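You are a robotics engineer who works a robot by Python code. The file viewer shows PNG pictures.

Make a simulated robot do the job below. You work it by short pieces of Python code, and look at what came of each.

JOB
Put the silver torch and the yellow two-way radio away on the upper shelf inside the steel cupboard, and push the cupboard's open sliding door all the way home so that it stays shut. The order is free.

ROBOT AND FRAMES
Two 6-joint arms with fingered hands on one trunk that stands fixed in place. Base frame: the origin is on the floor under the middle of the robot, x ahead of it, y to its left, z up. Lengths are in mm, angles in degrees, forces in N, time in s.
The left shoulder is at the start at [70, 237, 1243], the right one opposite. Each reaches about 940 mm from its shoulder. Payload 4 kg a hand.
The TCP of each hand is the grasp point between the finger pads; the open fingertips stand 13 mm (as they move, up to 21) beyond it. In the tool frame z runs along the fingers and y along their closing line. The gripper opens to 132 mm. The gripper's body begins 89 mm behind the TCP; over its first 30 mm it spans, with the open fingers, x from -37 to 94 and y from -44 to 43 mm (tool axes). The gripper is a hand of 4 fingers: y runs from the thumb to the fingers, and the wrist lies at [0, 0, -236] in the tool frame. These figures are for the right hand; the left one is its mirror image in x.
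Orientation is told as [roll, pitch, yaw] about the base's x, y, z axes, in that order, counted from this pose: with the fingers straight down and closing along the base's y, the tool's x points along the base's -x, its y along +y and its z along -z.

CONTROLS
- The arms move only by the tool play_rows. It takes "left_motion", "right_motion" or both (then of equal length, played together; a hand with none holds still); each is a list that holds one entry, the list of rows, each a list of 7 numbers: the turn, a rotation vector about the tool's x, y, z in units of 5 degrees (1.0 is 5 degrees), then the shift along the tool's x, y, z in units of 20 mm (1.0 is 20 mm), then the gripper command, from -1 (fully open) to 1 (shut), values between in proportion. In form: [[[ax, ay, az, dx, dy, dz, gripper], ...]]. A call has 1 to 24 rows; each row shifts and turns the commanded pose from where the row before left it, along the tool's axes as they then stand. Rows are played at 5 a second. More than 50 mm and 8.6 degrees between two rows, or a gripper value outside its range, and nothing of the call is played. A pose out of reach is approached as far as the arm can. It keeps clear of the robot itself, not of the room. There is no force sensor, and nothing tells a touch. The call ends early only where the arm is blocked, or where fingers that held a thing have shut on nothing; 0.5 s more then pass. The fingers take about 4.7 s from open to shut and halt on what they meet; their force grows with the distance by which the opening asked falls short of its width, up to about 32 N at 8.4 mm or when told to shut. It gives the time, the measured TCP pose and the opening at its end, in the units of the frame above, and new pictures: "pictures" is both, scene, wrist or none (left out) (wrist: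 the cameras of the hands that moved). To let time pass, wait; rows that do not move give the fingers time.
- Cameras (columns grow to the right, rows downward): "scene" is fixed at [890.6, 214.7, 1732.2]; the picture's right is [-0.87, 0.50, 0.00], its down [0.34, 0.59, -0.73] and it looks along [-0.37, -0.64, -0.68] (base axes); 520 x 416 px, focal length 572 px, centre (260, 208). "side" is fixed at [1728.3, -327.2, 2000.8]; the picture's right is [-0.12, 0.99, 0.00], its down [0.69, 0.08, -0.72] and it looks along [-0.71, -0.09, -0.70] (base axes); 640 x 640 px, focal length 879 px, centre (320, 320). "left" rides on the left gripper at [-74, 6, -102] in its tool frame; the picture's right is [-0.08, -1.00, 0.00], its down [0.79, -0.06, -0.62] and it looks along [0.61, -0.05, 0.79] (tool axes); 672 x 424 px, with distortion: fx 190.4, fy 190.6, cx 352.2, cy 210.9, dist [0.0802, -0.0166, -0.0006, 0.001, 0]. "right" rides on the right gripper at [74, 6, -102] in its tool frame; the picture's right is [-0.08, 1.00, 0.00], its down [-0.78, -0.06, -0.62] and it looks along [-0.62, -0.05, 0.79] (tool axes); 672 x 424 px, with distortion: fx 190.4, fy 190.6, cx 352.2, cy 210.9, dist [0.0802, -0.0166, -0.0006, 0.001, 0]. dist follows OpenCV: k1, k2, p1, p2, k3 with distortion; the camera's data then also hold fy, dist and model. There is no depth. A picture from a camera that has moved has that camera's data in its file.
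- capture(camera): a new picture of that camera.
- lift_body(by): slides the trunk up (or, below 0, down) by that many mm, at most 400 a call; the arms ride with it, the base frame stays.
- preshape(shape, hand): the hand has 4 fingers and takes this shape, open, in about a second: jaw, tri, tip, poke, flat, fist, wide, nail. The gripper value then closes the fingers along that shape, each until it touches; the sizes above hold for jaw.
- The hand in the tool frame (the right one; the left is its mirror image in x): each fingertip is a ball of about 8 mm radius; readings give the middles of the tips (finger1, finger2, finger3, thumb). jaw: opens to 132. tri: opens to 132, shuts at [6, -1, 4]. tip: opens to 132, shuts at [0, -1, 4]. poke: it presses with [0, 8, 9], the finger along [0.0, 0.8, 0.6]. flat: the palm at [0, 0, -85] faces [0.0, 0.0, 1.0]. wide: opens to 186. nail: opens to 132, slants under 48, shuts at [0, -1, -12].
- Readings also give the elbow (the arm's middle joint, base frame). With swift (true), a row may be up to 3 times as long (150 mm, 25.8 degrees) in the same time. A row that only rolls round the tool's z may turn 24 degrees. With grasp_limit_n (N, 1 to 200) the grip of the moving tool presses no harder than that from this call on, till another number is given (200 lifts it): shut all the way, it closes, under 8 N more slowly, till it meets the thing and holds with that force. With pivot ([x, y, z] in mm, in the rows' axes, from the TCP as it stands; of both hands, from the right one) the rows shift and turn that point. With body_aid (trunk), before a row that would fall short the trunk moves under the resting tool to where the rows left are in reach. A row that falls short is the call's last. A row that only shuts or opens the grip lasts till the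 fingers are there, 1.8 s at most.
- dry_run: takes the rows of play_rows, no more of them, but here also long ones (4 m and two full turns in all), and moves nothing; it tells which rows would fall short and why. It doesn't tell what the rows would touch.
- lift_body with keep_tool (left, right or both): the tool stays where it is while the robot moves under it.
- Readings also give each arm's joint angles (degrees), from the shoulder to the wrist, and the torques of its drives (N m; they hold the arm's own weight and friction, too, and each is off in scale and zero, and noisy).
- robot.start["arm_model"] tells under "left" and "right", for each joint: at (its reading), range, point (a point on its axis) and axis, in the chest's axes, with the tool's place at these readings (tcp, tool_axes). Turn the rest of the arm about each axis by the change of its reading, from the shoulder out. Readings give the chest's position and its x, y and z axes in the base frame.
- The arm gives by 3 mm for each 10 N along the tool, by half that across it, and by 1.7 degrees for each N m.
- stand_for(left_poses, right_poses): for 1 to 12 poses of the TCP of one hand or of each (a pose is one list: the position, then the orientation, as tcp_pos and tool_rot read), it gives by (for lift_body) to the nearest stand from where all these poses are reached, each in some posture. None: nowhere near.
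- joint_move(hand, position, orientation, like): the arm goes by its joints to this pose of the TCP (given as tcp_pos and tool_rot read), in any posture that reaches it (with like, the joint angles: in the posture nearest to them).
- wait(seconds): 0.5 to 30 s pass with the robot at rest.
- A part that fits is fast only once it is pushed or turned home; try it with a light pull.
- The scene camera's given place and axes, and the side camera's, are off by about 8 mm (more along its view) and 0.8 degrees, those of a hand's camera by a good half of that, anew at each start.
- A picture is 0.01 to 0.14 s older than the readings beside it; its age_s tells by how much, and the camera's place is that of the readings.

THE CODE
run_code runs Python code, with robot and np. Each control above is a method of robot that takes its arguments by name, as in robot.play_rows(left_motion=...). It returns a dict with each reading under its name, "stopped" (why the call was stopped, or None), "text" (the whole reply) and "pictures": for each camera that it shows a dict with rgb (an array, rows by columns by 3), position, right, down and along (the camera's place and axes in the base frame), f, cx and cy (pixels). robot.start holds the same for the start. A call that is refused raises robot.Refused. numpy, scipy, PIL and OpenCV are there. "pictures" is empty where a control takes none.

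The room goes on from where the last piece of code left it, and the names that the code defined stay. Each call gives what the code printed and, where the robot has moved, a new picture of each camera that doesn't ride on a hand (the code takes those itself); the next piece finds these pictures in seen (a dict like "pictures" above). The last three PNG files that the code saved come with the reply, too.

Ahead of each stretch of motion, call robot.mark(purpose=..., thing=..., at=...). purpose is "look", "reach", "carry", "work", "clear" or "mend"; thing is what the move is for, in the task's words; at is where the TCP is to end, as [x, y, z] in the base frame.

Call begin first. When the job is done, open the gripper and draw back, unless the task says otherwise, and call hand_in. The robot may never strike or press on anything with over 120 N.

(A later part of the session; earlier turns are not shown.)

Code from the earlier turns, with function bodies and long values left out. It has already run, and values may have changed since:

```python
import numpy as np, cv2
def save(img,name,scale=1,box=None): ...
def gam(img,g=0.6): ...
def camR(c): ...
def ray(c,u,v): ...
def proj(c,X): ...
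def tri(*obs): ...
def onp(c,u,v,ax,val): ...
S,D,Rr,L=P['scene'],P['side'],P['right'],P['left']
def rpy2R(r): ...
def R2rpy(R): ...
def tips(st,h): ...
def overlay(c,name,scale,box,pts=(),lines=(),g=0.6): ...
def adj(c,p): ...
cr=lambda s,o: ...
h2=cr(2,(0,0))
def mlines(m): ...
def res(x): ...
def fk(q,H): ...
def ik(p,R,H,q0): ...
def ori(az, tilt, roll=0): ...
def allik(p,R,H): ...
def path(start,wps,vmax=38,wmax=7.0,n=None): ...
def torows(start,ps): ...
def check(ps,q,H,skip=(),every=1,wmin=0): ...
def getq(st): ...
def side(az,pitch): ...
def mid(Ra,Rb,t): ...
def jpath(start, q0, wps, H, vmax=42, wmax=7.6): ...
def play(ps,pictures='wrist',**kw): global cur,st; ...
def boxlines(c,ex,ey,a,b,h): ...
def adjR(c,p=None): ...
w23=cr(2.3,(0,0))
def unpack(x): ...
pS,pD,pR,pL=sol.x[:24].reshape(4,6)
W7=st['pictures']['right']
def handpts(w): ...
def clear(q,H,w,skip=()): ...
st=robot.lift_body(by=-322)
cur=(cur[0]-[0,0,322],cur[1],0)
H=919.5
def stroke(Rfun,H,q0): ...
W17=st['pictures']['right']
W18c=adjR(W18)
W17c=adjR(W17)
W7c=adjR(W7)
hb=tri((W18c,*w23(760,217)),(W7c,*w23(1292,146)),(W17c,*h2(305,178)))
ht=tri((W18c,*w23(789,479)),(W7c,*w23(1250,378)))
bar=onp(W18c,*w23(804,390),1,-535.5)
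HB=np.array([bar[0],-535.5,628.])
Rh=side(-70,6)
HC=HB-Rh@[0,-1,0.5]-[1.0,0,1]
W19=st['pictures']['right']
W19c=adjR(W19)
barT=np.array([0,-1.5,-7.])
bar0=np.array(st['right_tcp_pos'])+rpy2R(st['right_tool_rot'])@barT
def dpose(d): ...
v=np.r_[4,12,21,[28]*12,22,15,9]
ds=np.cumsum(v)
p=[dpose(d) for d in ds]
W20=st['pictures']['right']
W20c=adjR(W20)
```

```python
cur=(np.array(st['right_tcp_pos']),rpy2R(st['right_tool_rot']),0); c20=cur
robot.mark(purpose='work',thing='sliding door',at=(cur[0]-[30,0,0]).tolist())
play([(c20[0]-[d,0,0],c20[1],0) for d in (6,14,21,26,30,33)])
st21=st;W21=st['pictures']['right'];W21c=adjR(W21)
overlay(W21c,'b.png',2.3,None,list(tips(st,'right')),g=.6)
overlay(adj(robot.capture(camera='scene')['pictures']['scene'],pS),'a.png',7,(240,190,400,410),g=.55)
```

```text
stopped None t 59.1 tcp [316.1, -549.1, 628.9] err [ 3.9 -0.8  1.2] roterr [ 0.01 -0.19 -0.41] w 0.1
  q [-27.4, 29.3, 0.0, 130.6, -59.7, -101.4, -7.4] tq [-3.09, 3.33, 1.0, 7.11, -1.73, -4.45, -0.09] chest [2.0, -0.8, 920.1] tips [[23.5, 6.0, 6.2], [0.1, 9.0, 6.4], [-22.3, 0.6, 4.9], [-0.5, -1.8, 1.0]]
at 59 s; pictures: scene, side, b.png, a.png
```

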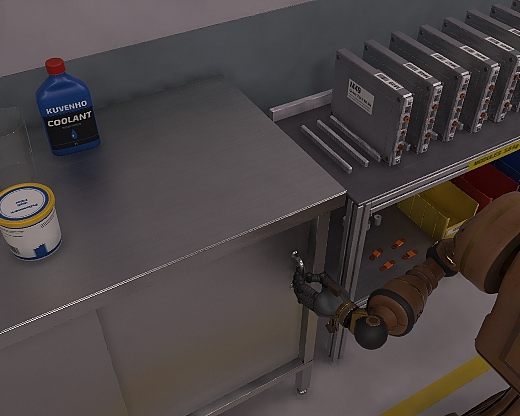

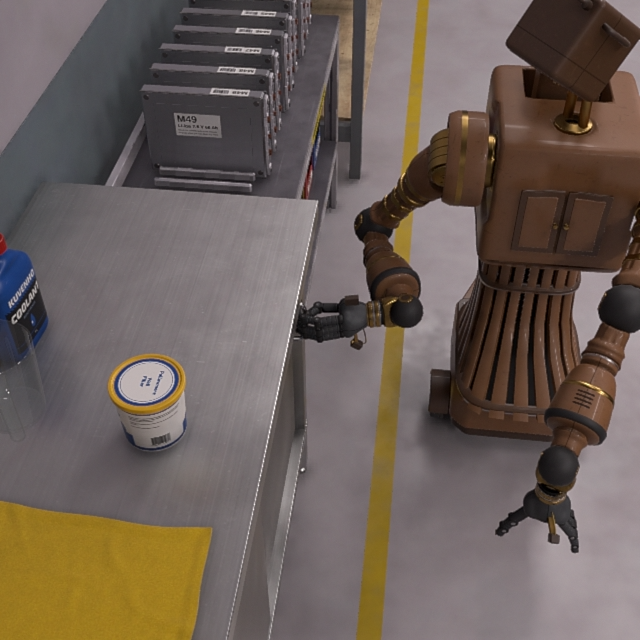

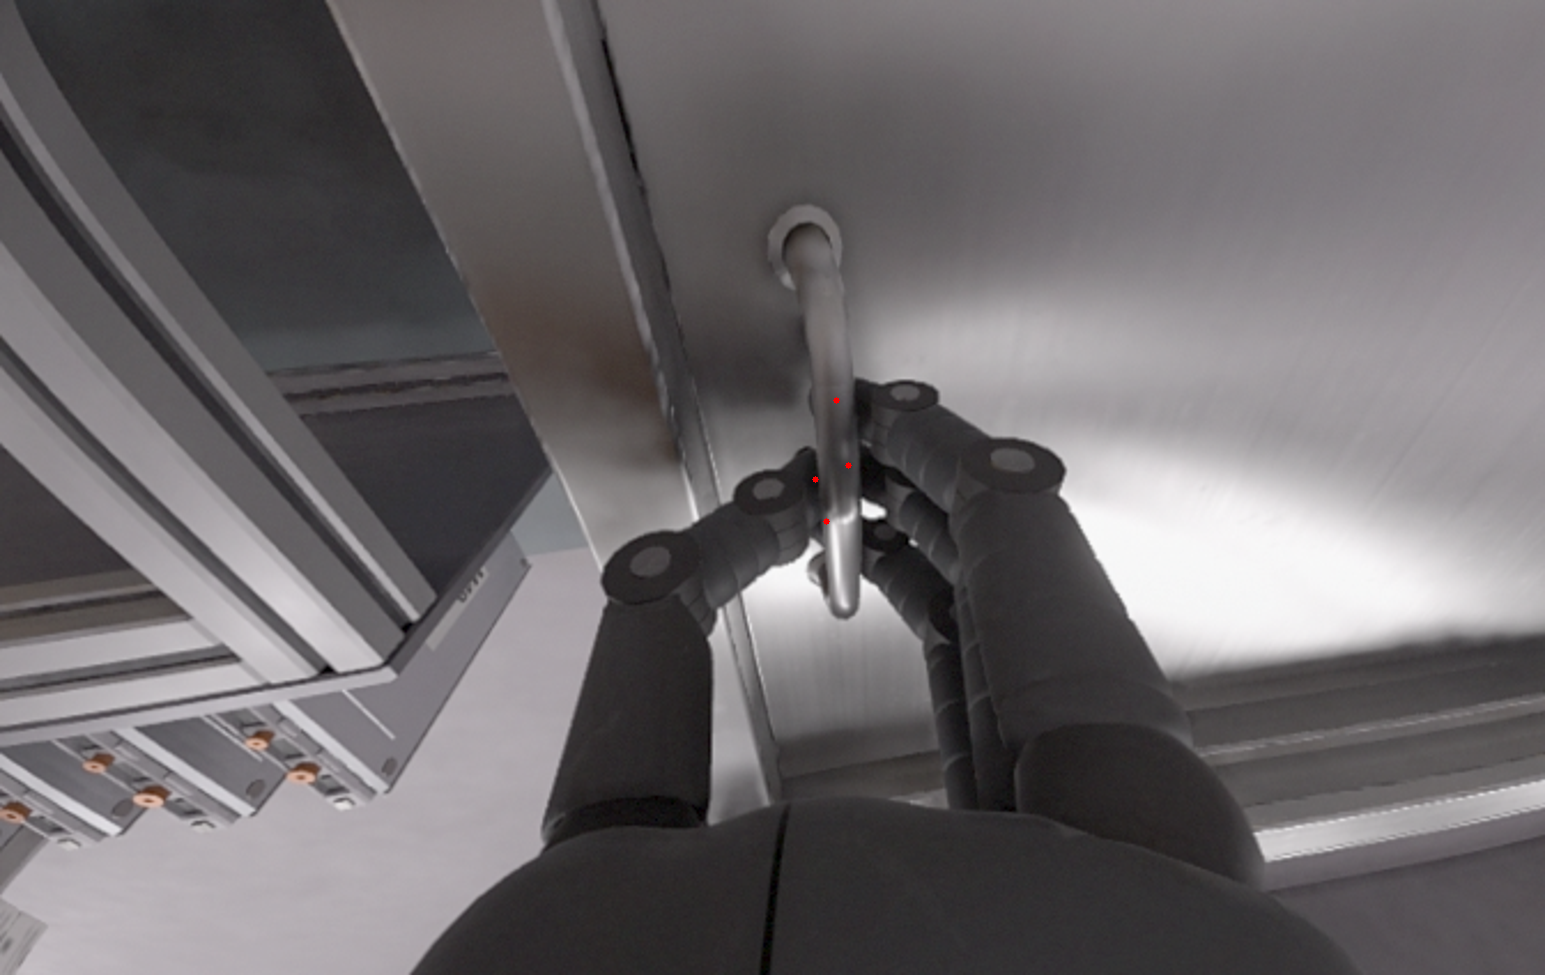

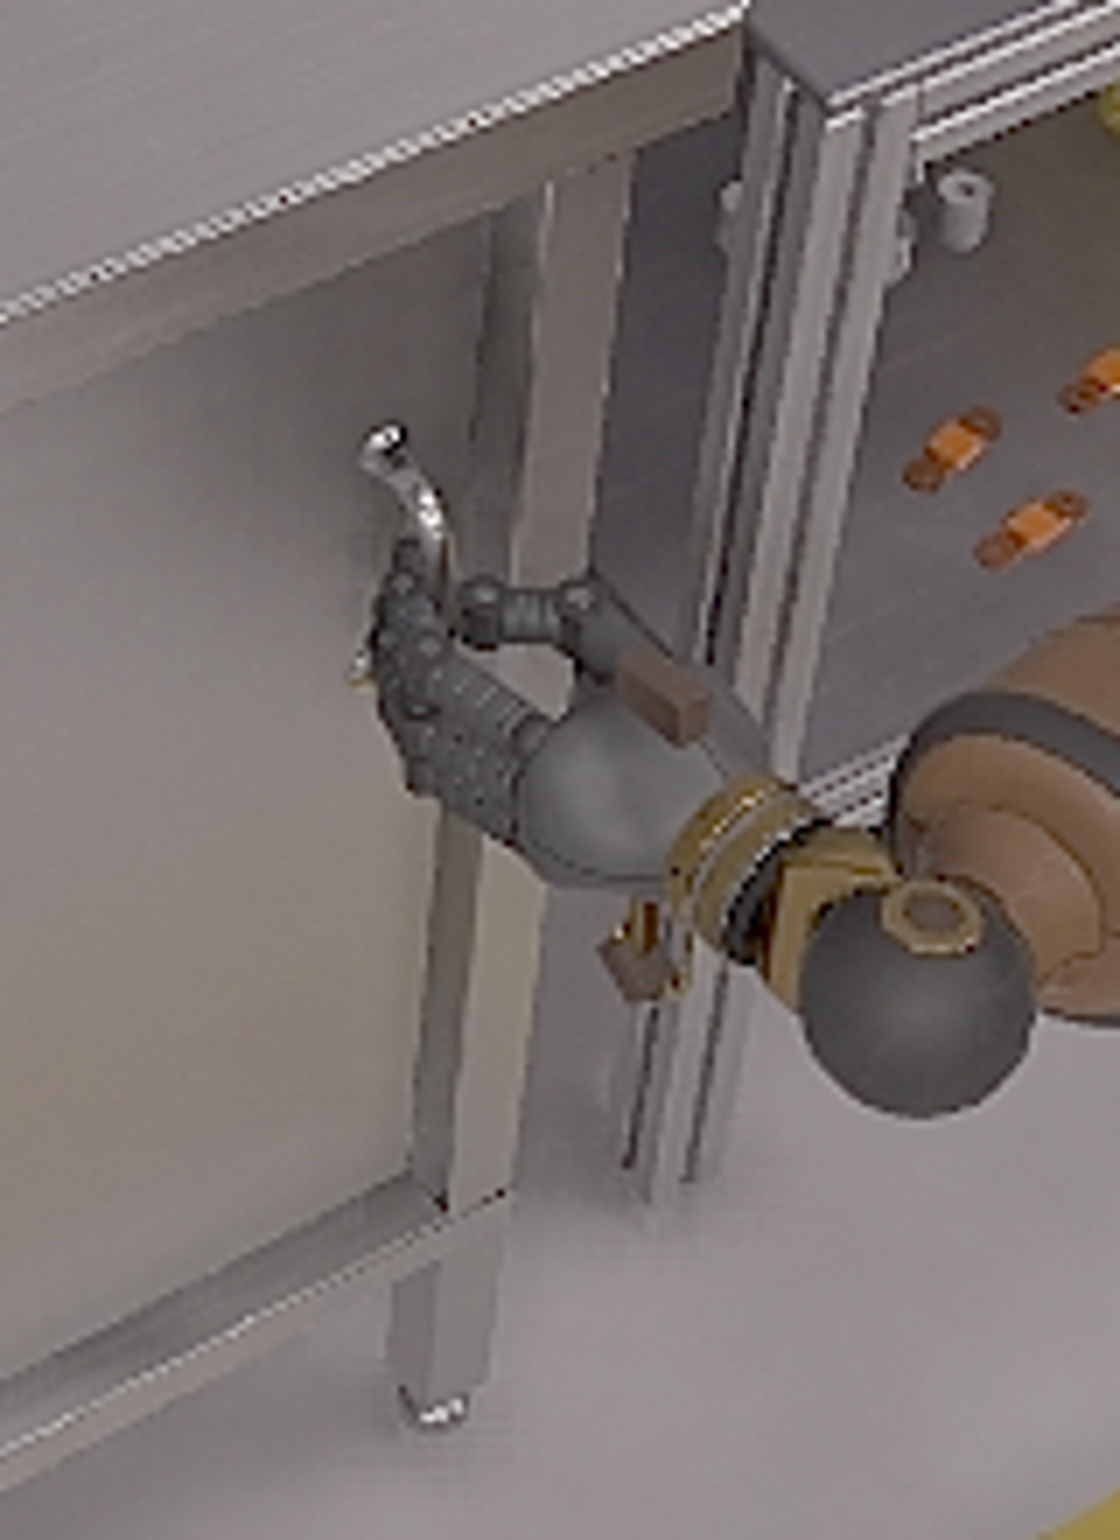

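```python
for uv in [(607,45),(637,160),(680,330)]: print('door edge',onp(W21c,*w23(*uv),1,-576))
for uv in [(553,10),(608,195),(660,370)]: print('post front',onp(W21c,*w23(*uv),1,-551))
for uv in [(328,5),(465,285)]: print('post outer',onp(W21c,*w23(*uv),1,-551))
for uv in [(601,45),(632,160)]: print('post back',onp(W21c,*w23(*uv),1,-588))
print('rosette',onp(W21c,*w23(805,246),1,-576))
overlay(W21c,'a.png',8,(210,0,390,170),g=.7)
```

```text
door edge [ 279.6 -576.   526.6]
door edge [ 279.9 -576.   546.2]
door edge [ 280.2 -576.   586. ]
post front [ 276.1 -551.   527.8]
post front [ 276.4 -551.   553.7]
post front [ 276.8 -551.   590.4]
post outer [ 241.  -551.   526.2]
post outer [ 241.4 -551.   567.9]
post back [ 276.2 -588.   523.9]
post back [ 276.7 -588.   545.1]
rosette [ 320.1 -576.   567.6]
at 59 s; pictures: a.png
```

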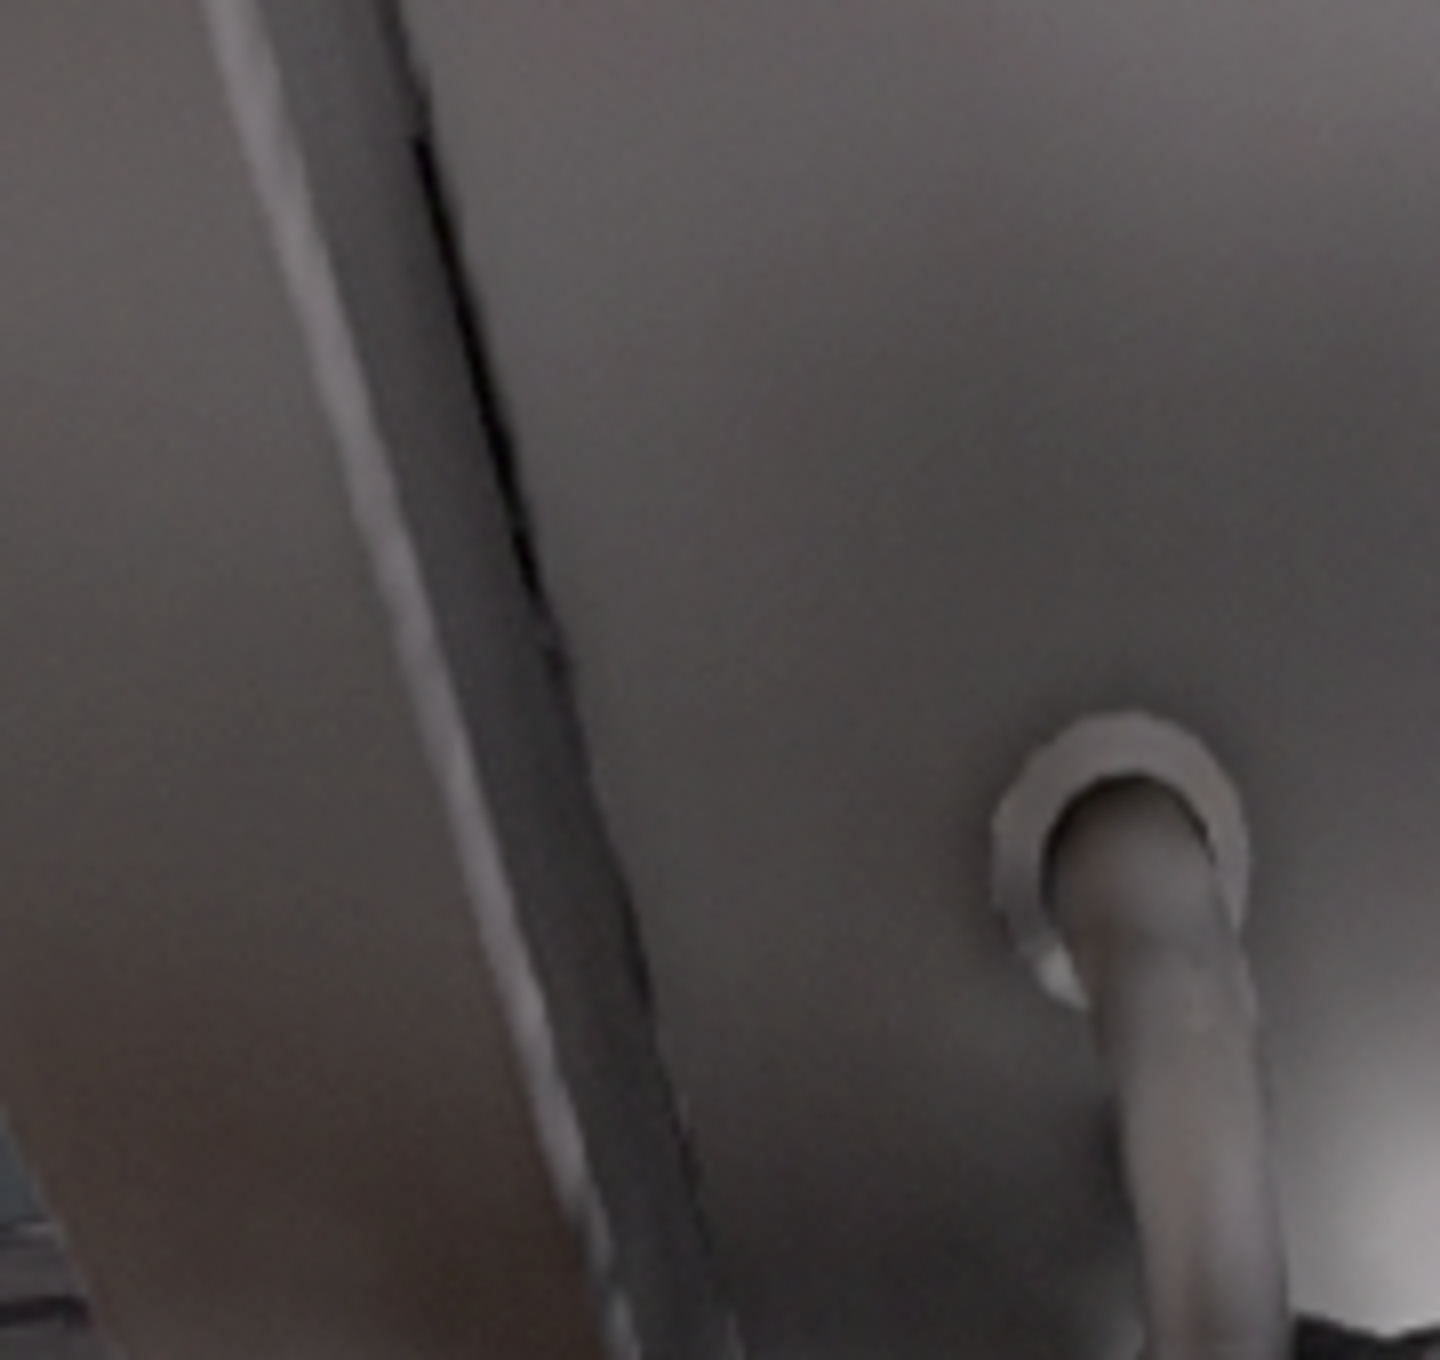

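```python
robot.mark(purpose='work',thing='sliding door',at=[311,-549,628])
p0=cur[0].copy()
play([(p0-[d,0,0],c20[1],0) for d in (3,5.5,7)],grasp_limit_n=200)
st22=st;W22=st['pictures']['right'];W22c=adjR(W22)
def rect(c,y,xs=(235,345),zs=(505,610),k=8):
    xx,zz=np.meshgrid(np.arange(xs[0],xs[1],1/k),np.arange(zs[1],zs[0],-1/k))
    uv=proj(c,np.c_[xx.ravel(),np.full(xx.size,y),zz.ravel()])-0.5
    return cv2.remap(gam(c['rgb'],.65),uv[:,0].reshape(xx.shape).astype('f4'),uv[:,1].reshape(xx.shape).astype('f4'),cv2.INTER_CUBIC)
save(np.vstack([rect(c,-576,zs=(520,585)) for c in (W21c,W22c)]),'a.png',1)
S22=robot.capture(camera='scene')['pictures']['scene']
save(gam(np.hstack([s['rgb'][215:400,275:345] for s in (seen['scene'],S22)]),.55),'b.png',7)
overlay(W22c,'c.png',8,(210,0,390,170),g=.7)
```

```text
stopped None t 59.9 tcp [313.7, -549.7, 629.6] err [ 8.5 -1.4  1.9] roterr [-0.09 -0.13 -0.51] w 0.1
  q [-28.2, 30.2, 0.0, 131.1, -59.1, -102.1, -6.7] tq [-6.39, 1.68, 0.74, 6.61, -2.52, -6.8, -0.1] chest [3.9, -1.0, 920.5] tips [[22.4, 6.7, 7.2], [-0.5, 10.5, 6.5], [-23.0, 3.1, 5.6], [0.2, 0.3, -1.4]]
at 60 s; pictures: scene, side, a.png, b.png, c.png
```

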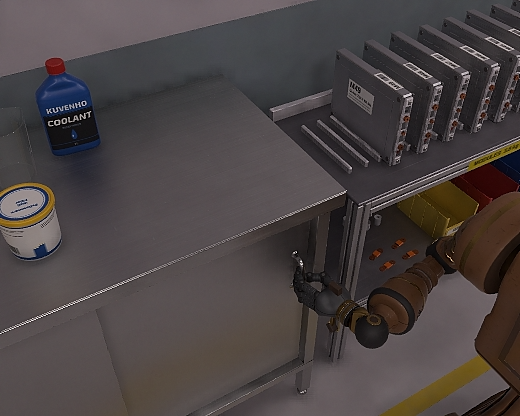

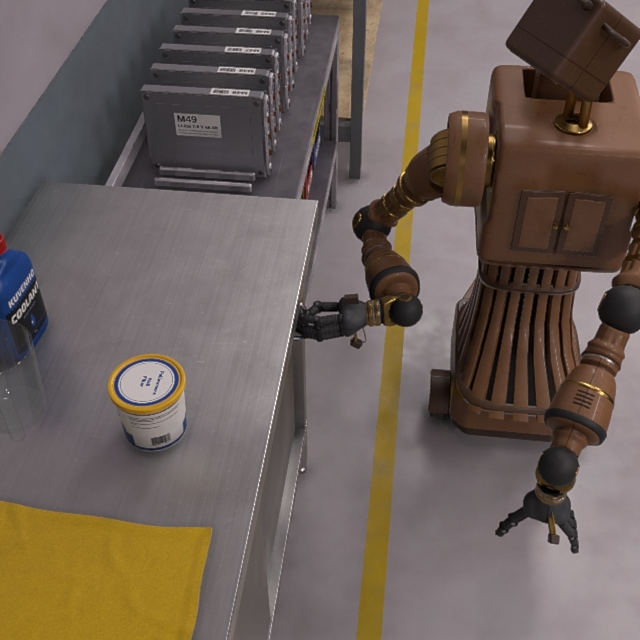

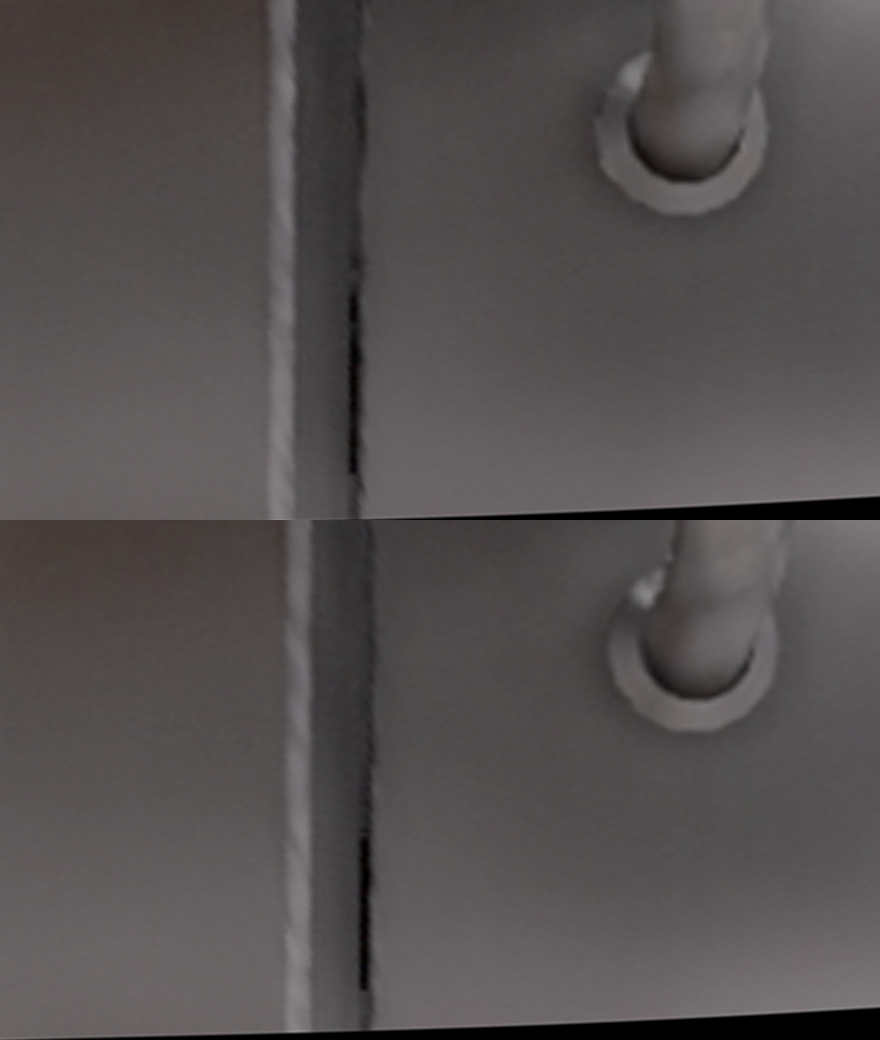

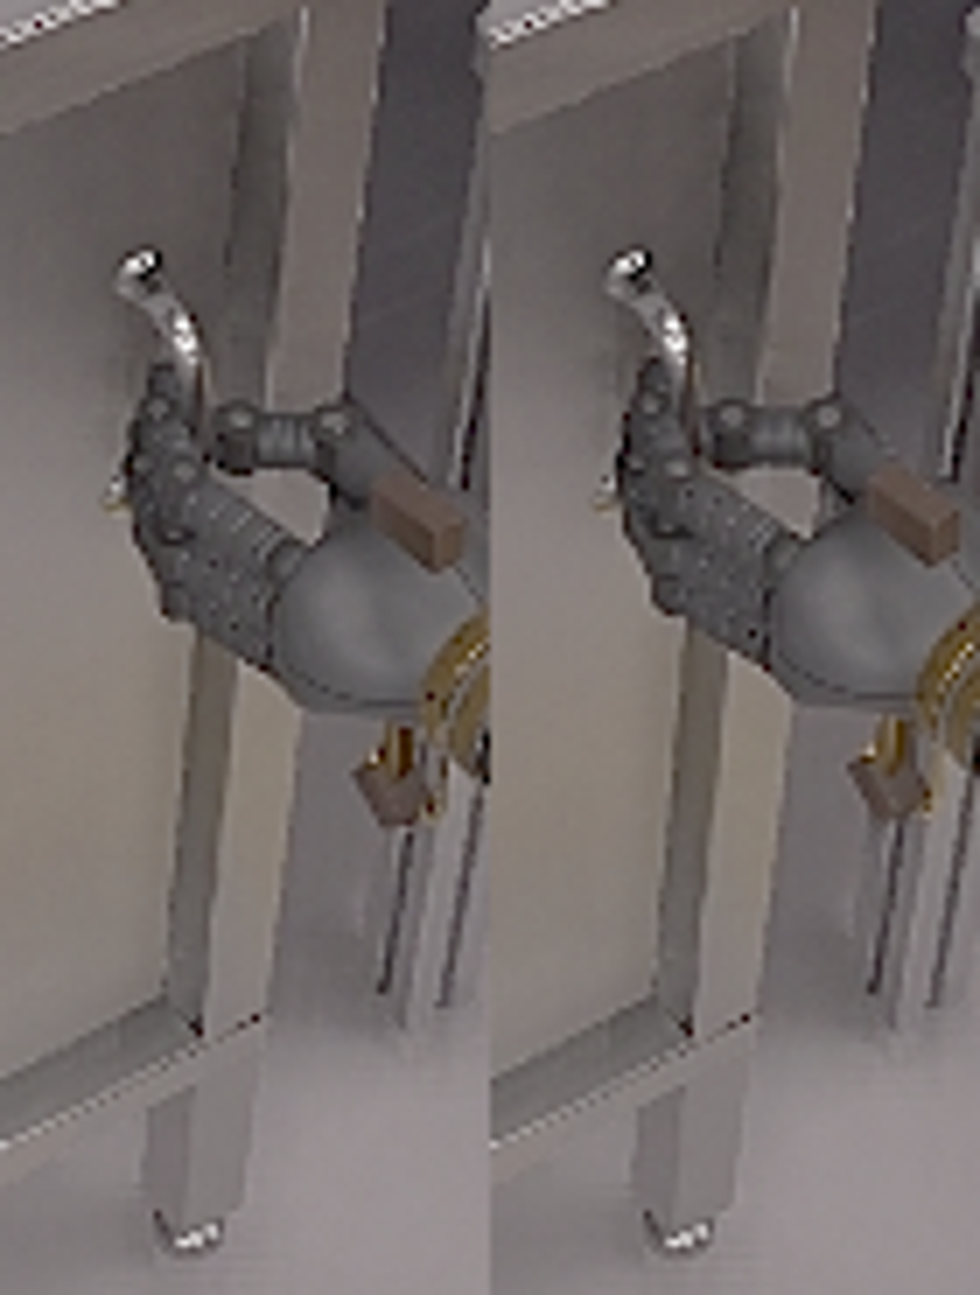

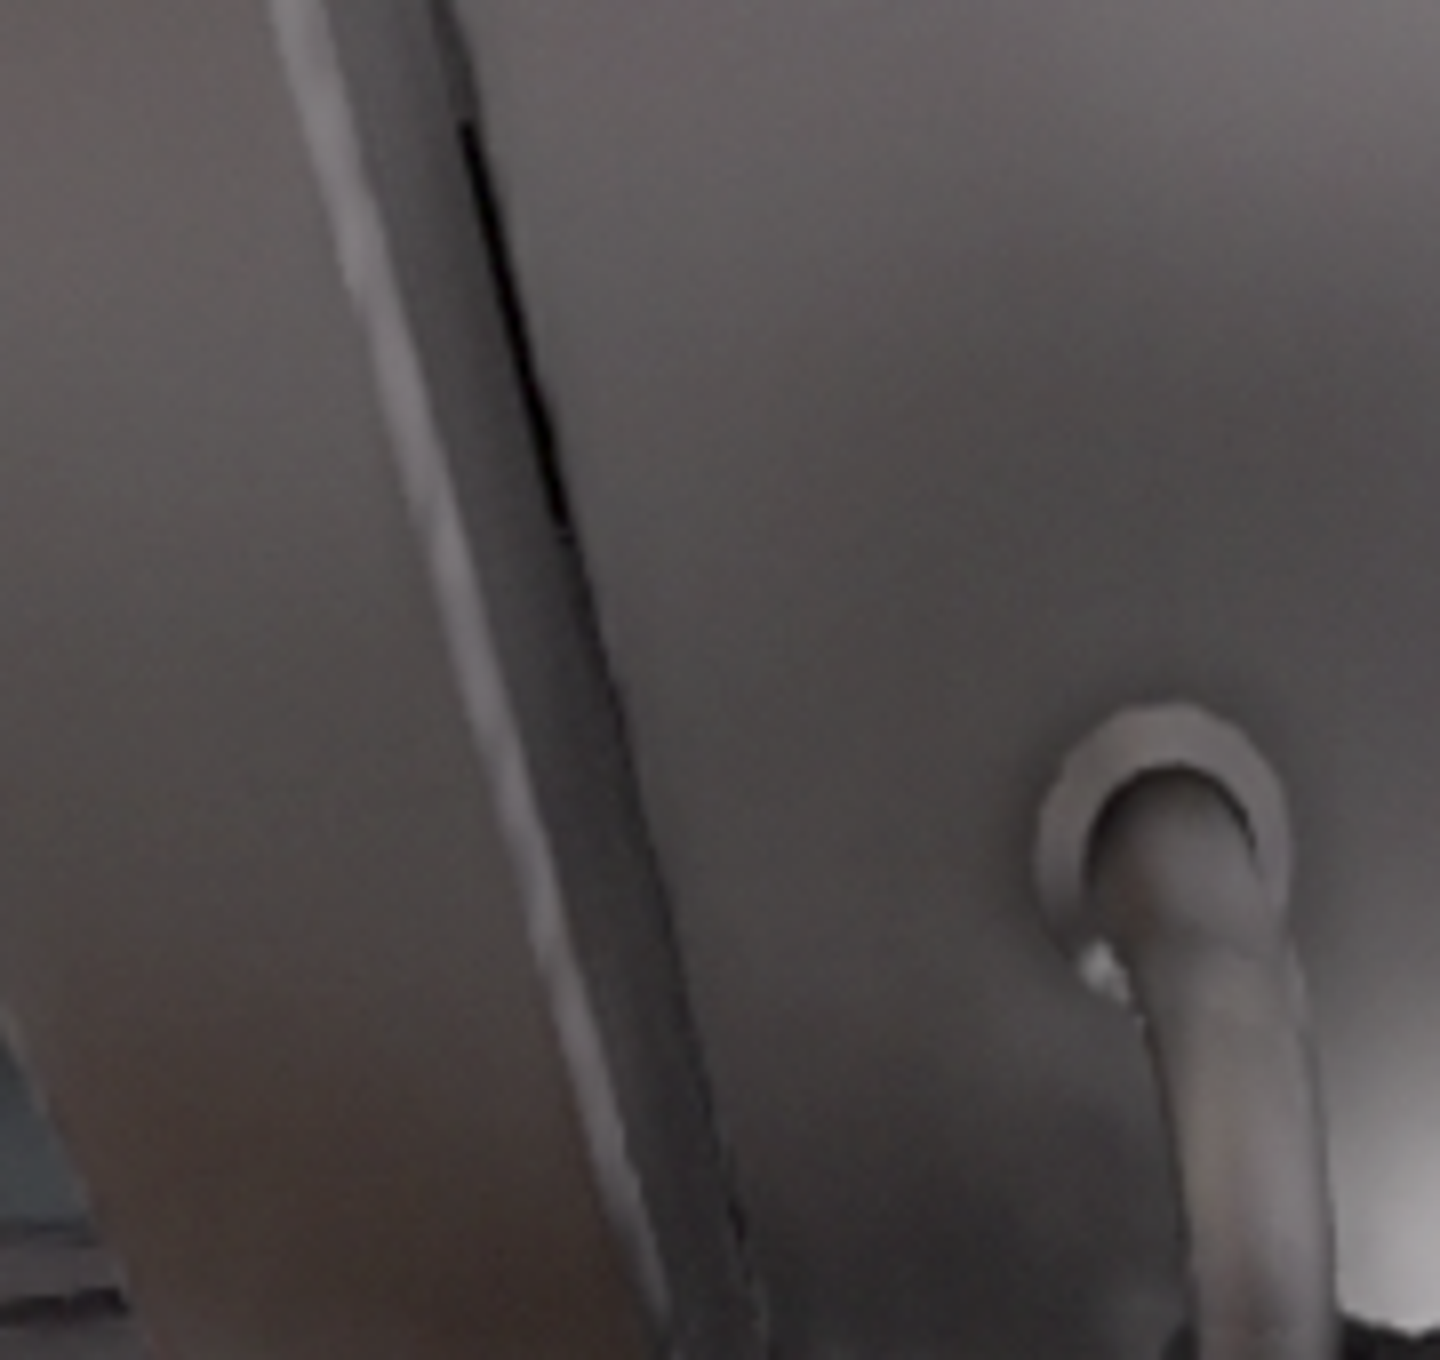

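```python
cur=(np.array(st['right_tcp_pos']),c20[1],0);p0=cur[0].copy()
END=np.array([335,-440,640.])
robot.mark(purpose='clear',thing='sliding door',at=END.tolist())
play([(p0+[2,0.5,0],c20[1],34),(p0+[4.5,1.5,0],c20[1],34),(p0+[6.5,3,0],c20[1],34),(p0+[6.5,3,0],c20[1],38)])
st23=st;W23c=adjR(st['pictures']['right'])
overlay(W23c,'a.png',2,None,list(tips(st,'right')),g=.6)
print(tips(st,'right'))
```

```text
stopped None t 61.7 tcp [312.0, -541.1, 629.8] err [-8.2  5.6  0.2] roterr [ 0.1   0.01 -0.3 ] w 37.2
  q [-27.9, 27.4, 0.0, 131.5, -61.2, -100.8, -8.5] tq [-0.37, 5.94, 1.05, 5.9, -1.96, -1.54, -0.01] chest [0.5, 0.8, 920.7] tips [[22.2, 28.1, 5.0], [-1.0, 28.2, 5.1], [-23.2, 28.3, 5.1], [-0.3, -24.9, 1.6]]
[[ 340.31 -539.63  607.35]
 [ 340.65 -542.21  630.4 ]
 [ 340.96 -544.59  652.47]
 [ 287.58 -546.25  629.78]]
at 62 s; pictures: scene, side, a.png
```

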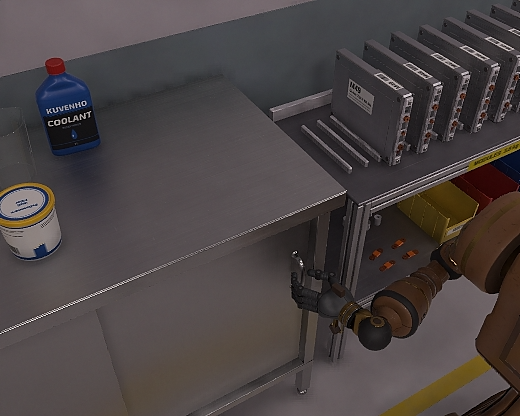

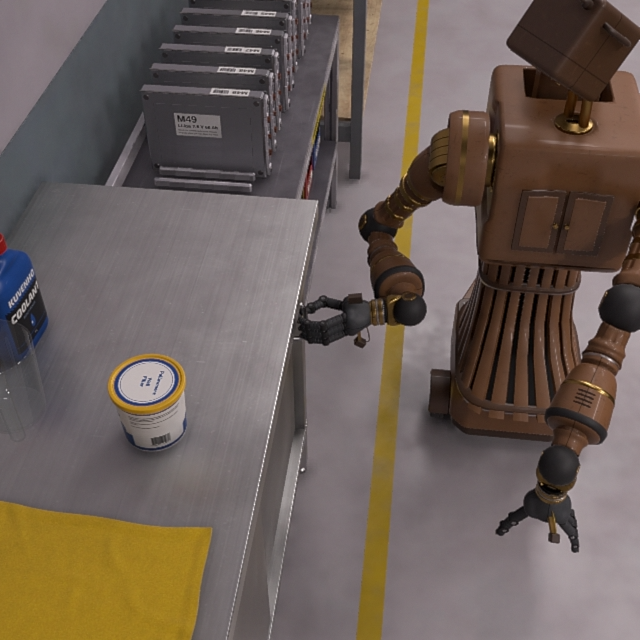

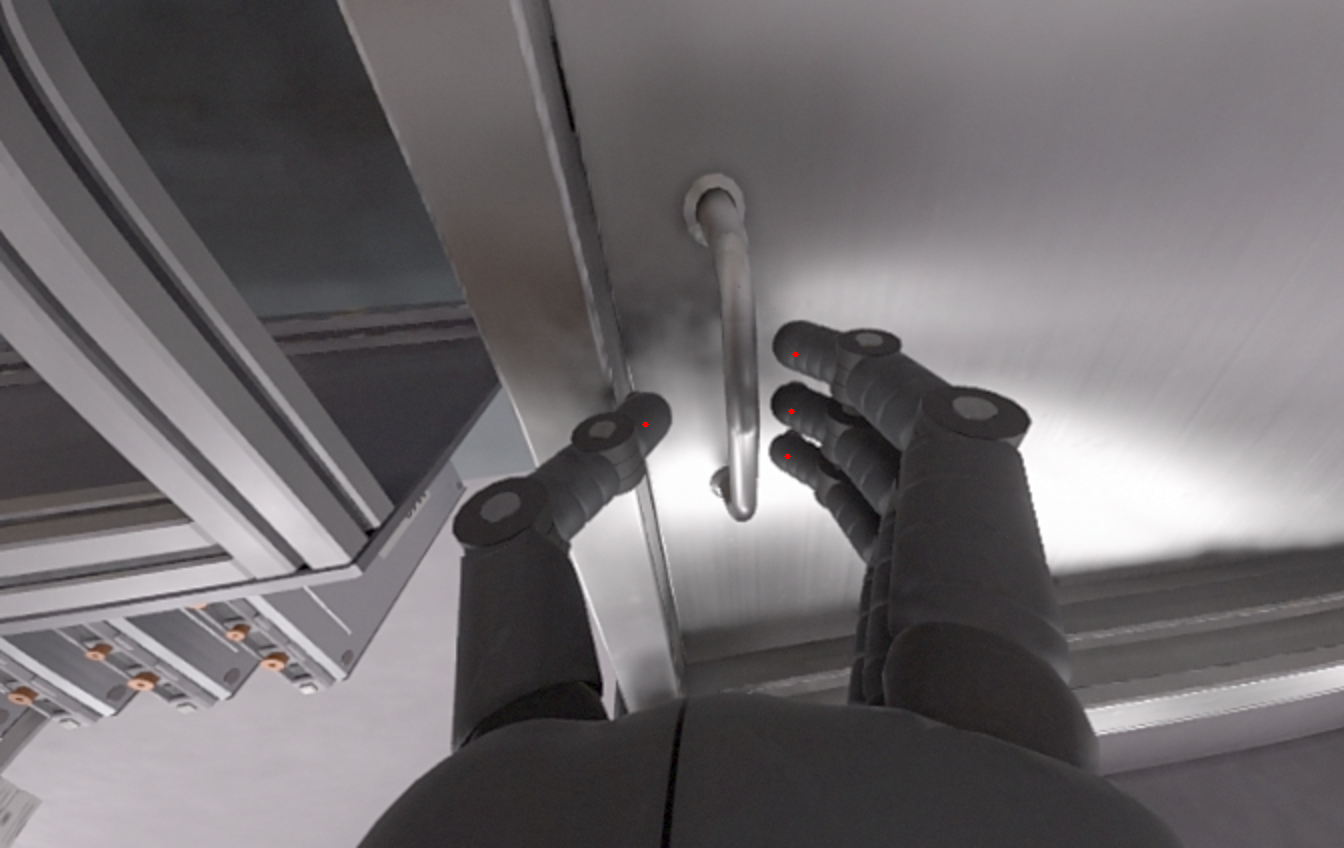

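```python
cur=(np.array([309.,-540,628.]),c20[1],38)
END=np.array([365,-425,640.])
robot.mark(purpose='clear',thing='sliding door',at=END.tolist())
p=[(np.array(a,float),c20[1],w) for a,w in [([317,-533,628],38),([320,-515,629],38),([326,-493,631],50),([337,-470,634],132),([349,-450,637],132),([359,-434,639],132),(END,132),(END,132)]]
check(p,getq(st),H,skip=('handle','door'),every=7)
play(p)
st24=st;W24c=adjR(st['pictures']['right'])
overlay(W24c,'a.png',2,None,g=.6)
S24=robot.capture(camera='scene')['pictures']['scene']
save(gam(np.hstack([s['rgb'][215:400,275:345] for s in (S22,S24)]),.55),'b.png',7)
save(gam(np.hstack([s['rgb'] for s in (S,S24)]),.65),'c.png',1.5)
```

```text
0 [ 317. -533.  628.] [-26.  24. 131. -64. -98. -11.]  [(6, 'hand', 'post'), (53, 'hand', 'side'), (90, 'hand', 'shelf')]
7 [ 365. -425.  640.] [-16. -15. 127. -93. -75. -22.]  [(101, 'hand', 'post'), (146, 'hand', 'side'), (184, 'hand', 'shelf')]
stopped None t 63.4 tcp [355.9, -442.0, 639.3] err [ -9.1 -17.   -0.7] roterr [-0.11  0.07 -0.5 ] w 130.7
  q [-17.3, -9.1, 0.0, 128.3, -88.5, -79.2, -22.0] tq [2.78, -1.39, 1.11, 7.01, -1.21, 0.53, 0.09] chest [0.8, -0.8, 919.5] tips [[23.6, 73.9, 5.0], [-0.2, 73.9, 4.5], [-22.7, 73.3, 5.7], [-0.5, -73.6, 3.5]]
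at 63 s; pictures: scene, side, a.png, b.png, c.png
```

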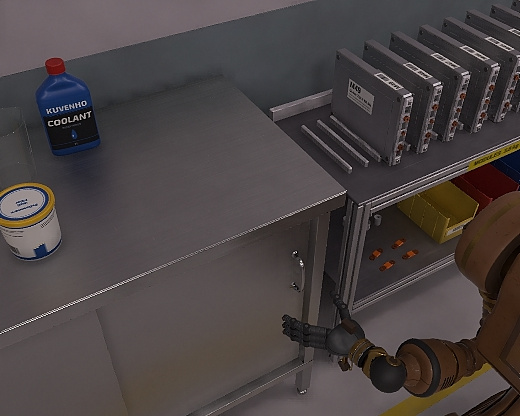

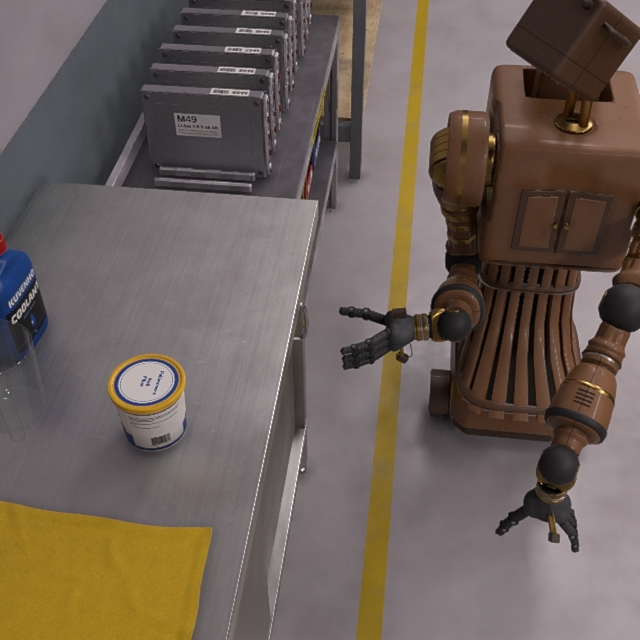

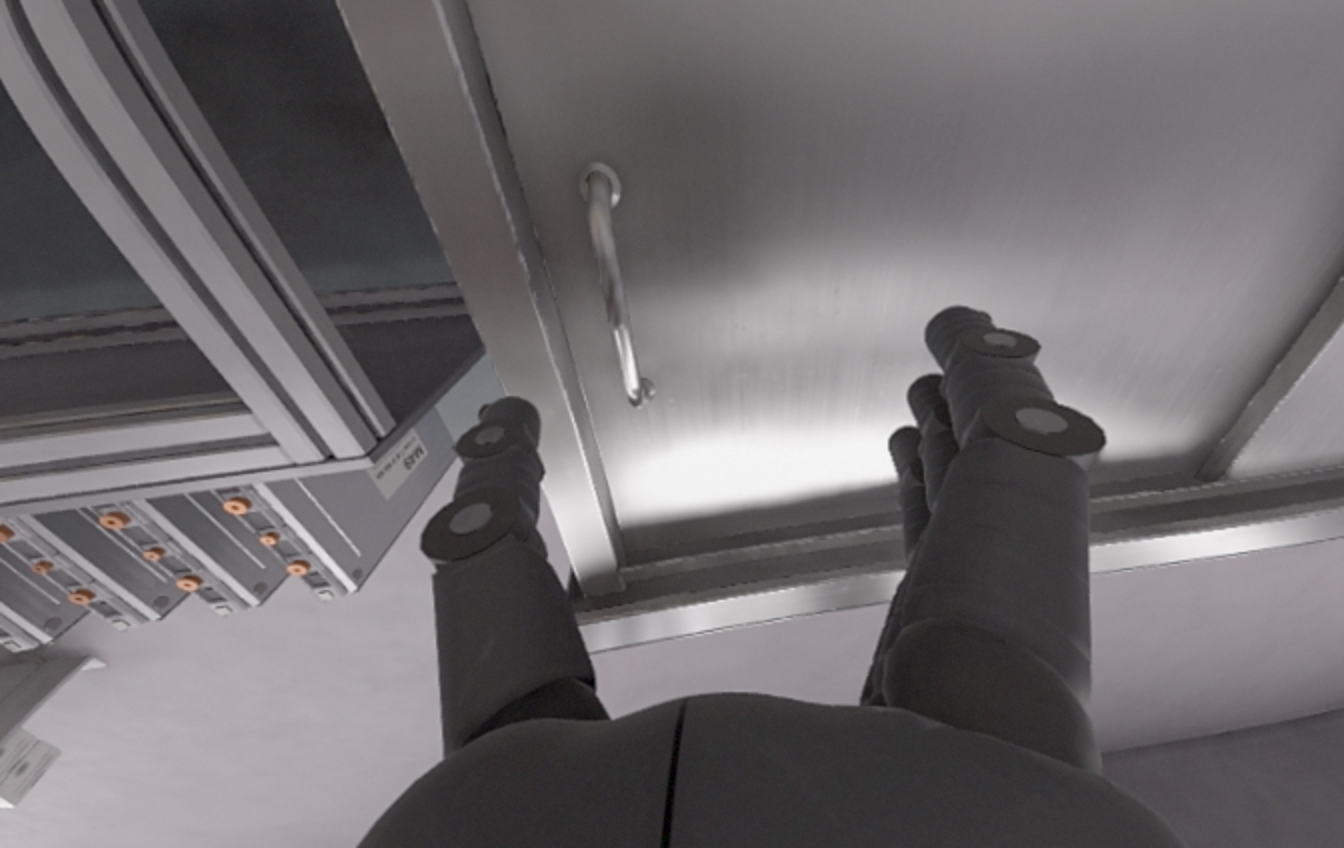

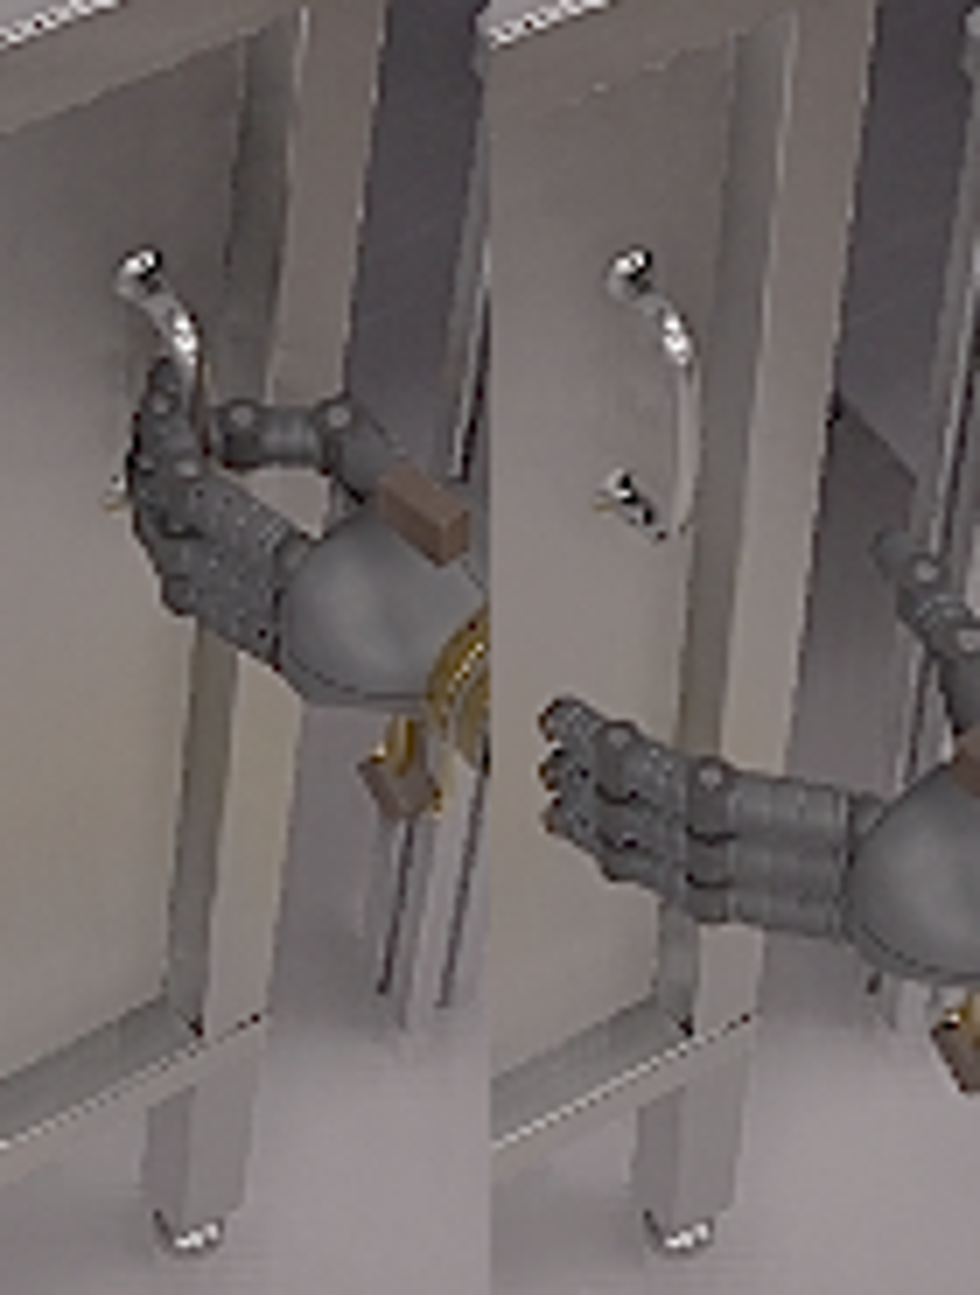

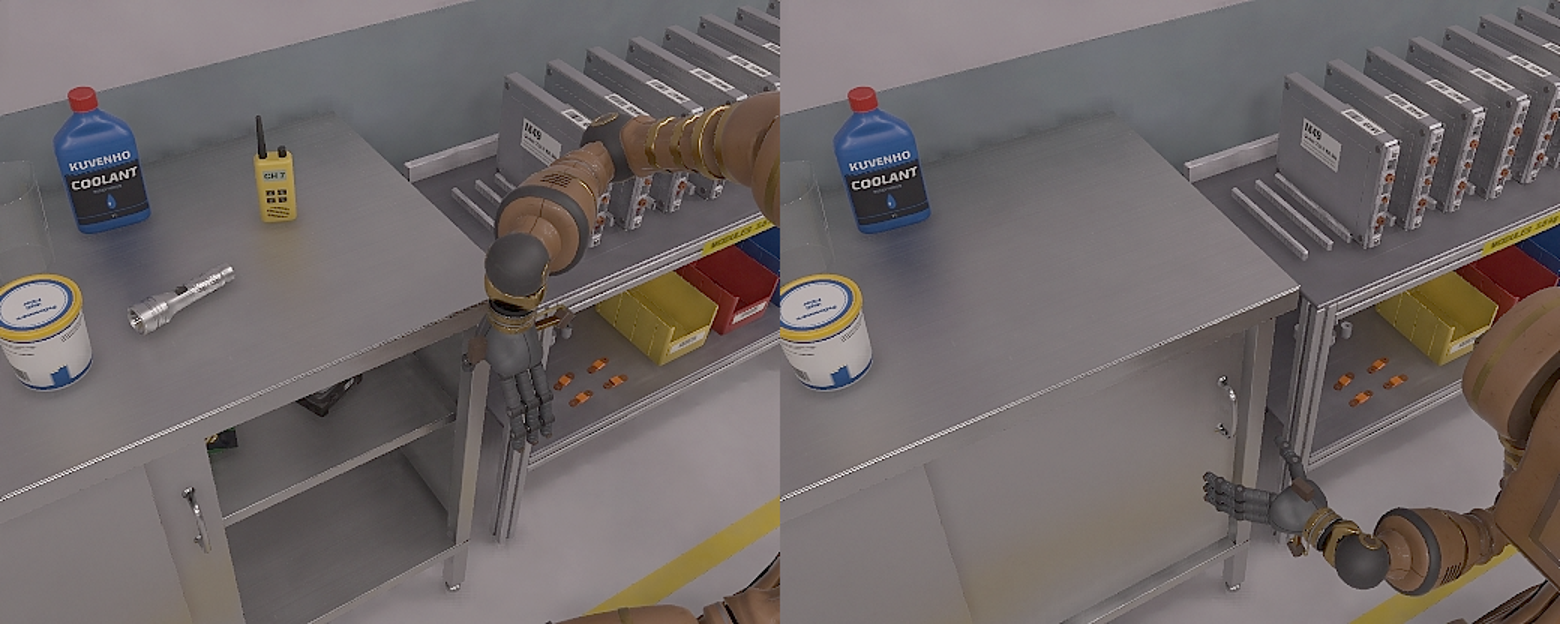

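```python
print(st24['text'])
```

```text
time_s: 63.4
left_tcp_pos: [666.3, -8.6, 412.2]
left_tool_rot: [0.1, 0.2, 0.0]
left_grip_width: 131.9
left_shape: jaw
left_fingertips: [[-22.3, 73.7, 5.5], [-0.6, 74.2, 4.8], [22.6, 73.8, 5.3], [0.1, -75.8, 3.7]]
left_joint angles: [64.3, -20.5, 0.0, 2.4, -9.4, -68.5, 112.1]
left_joint torques: [23.51, -2.04, -1.27, 7.69, -0.22, 0.01, 0.05]
left_elbow: [386.7, 110.9, 803.9]
right_tcp_pos: [355.9, -442.0, 639.3]
right_tool_rot: [2.2, -84.0, -84.2]
right_grip_width: 130.7
right_shape: jaw
right_fingertips: [[23.6, 73.9, 5.0], [-0.2, 73.9, 4.5], [-22.7, 73.3, 5.7], [-0.5, -73.6, 3.5]]
right_joint angles: [-17.3, -9.1, 0.0, 128.3, -88.5, -79.2, -22.0]
right_joint torques: [2.78, -1.39, 1.11, 7.01, -1.21, 0.53, 0.09]
right_elbow: [-4.1, -179.7, 572.3]
right hand out of reach, approached as far as the arm can: row 6 (row 6: the arm would meet the robot's body; short by 10.0 mm and 0.0 degrees)
right joints allow a turn about the tool's z of: [190.0, -150.0]
trunk travel left (down, up): [-403.0, 537.0]
chest position: [0.8, -0.8, 919.5]
chest axes: [[1.0, 0.0001, -0.0002], [-0.0001, 1.0, 0.0003], [0.0002, -0.0003, 1.0]]
at 63 s; pictures: none, as the robot has not moved
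```

Request:
hand_in()

```text
Handed in.
```

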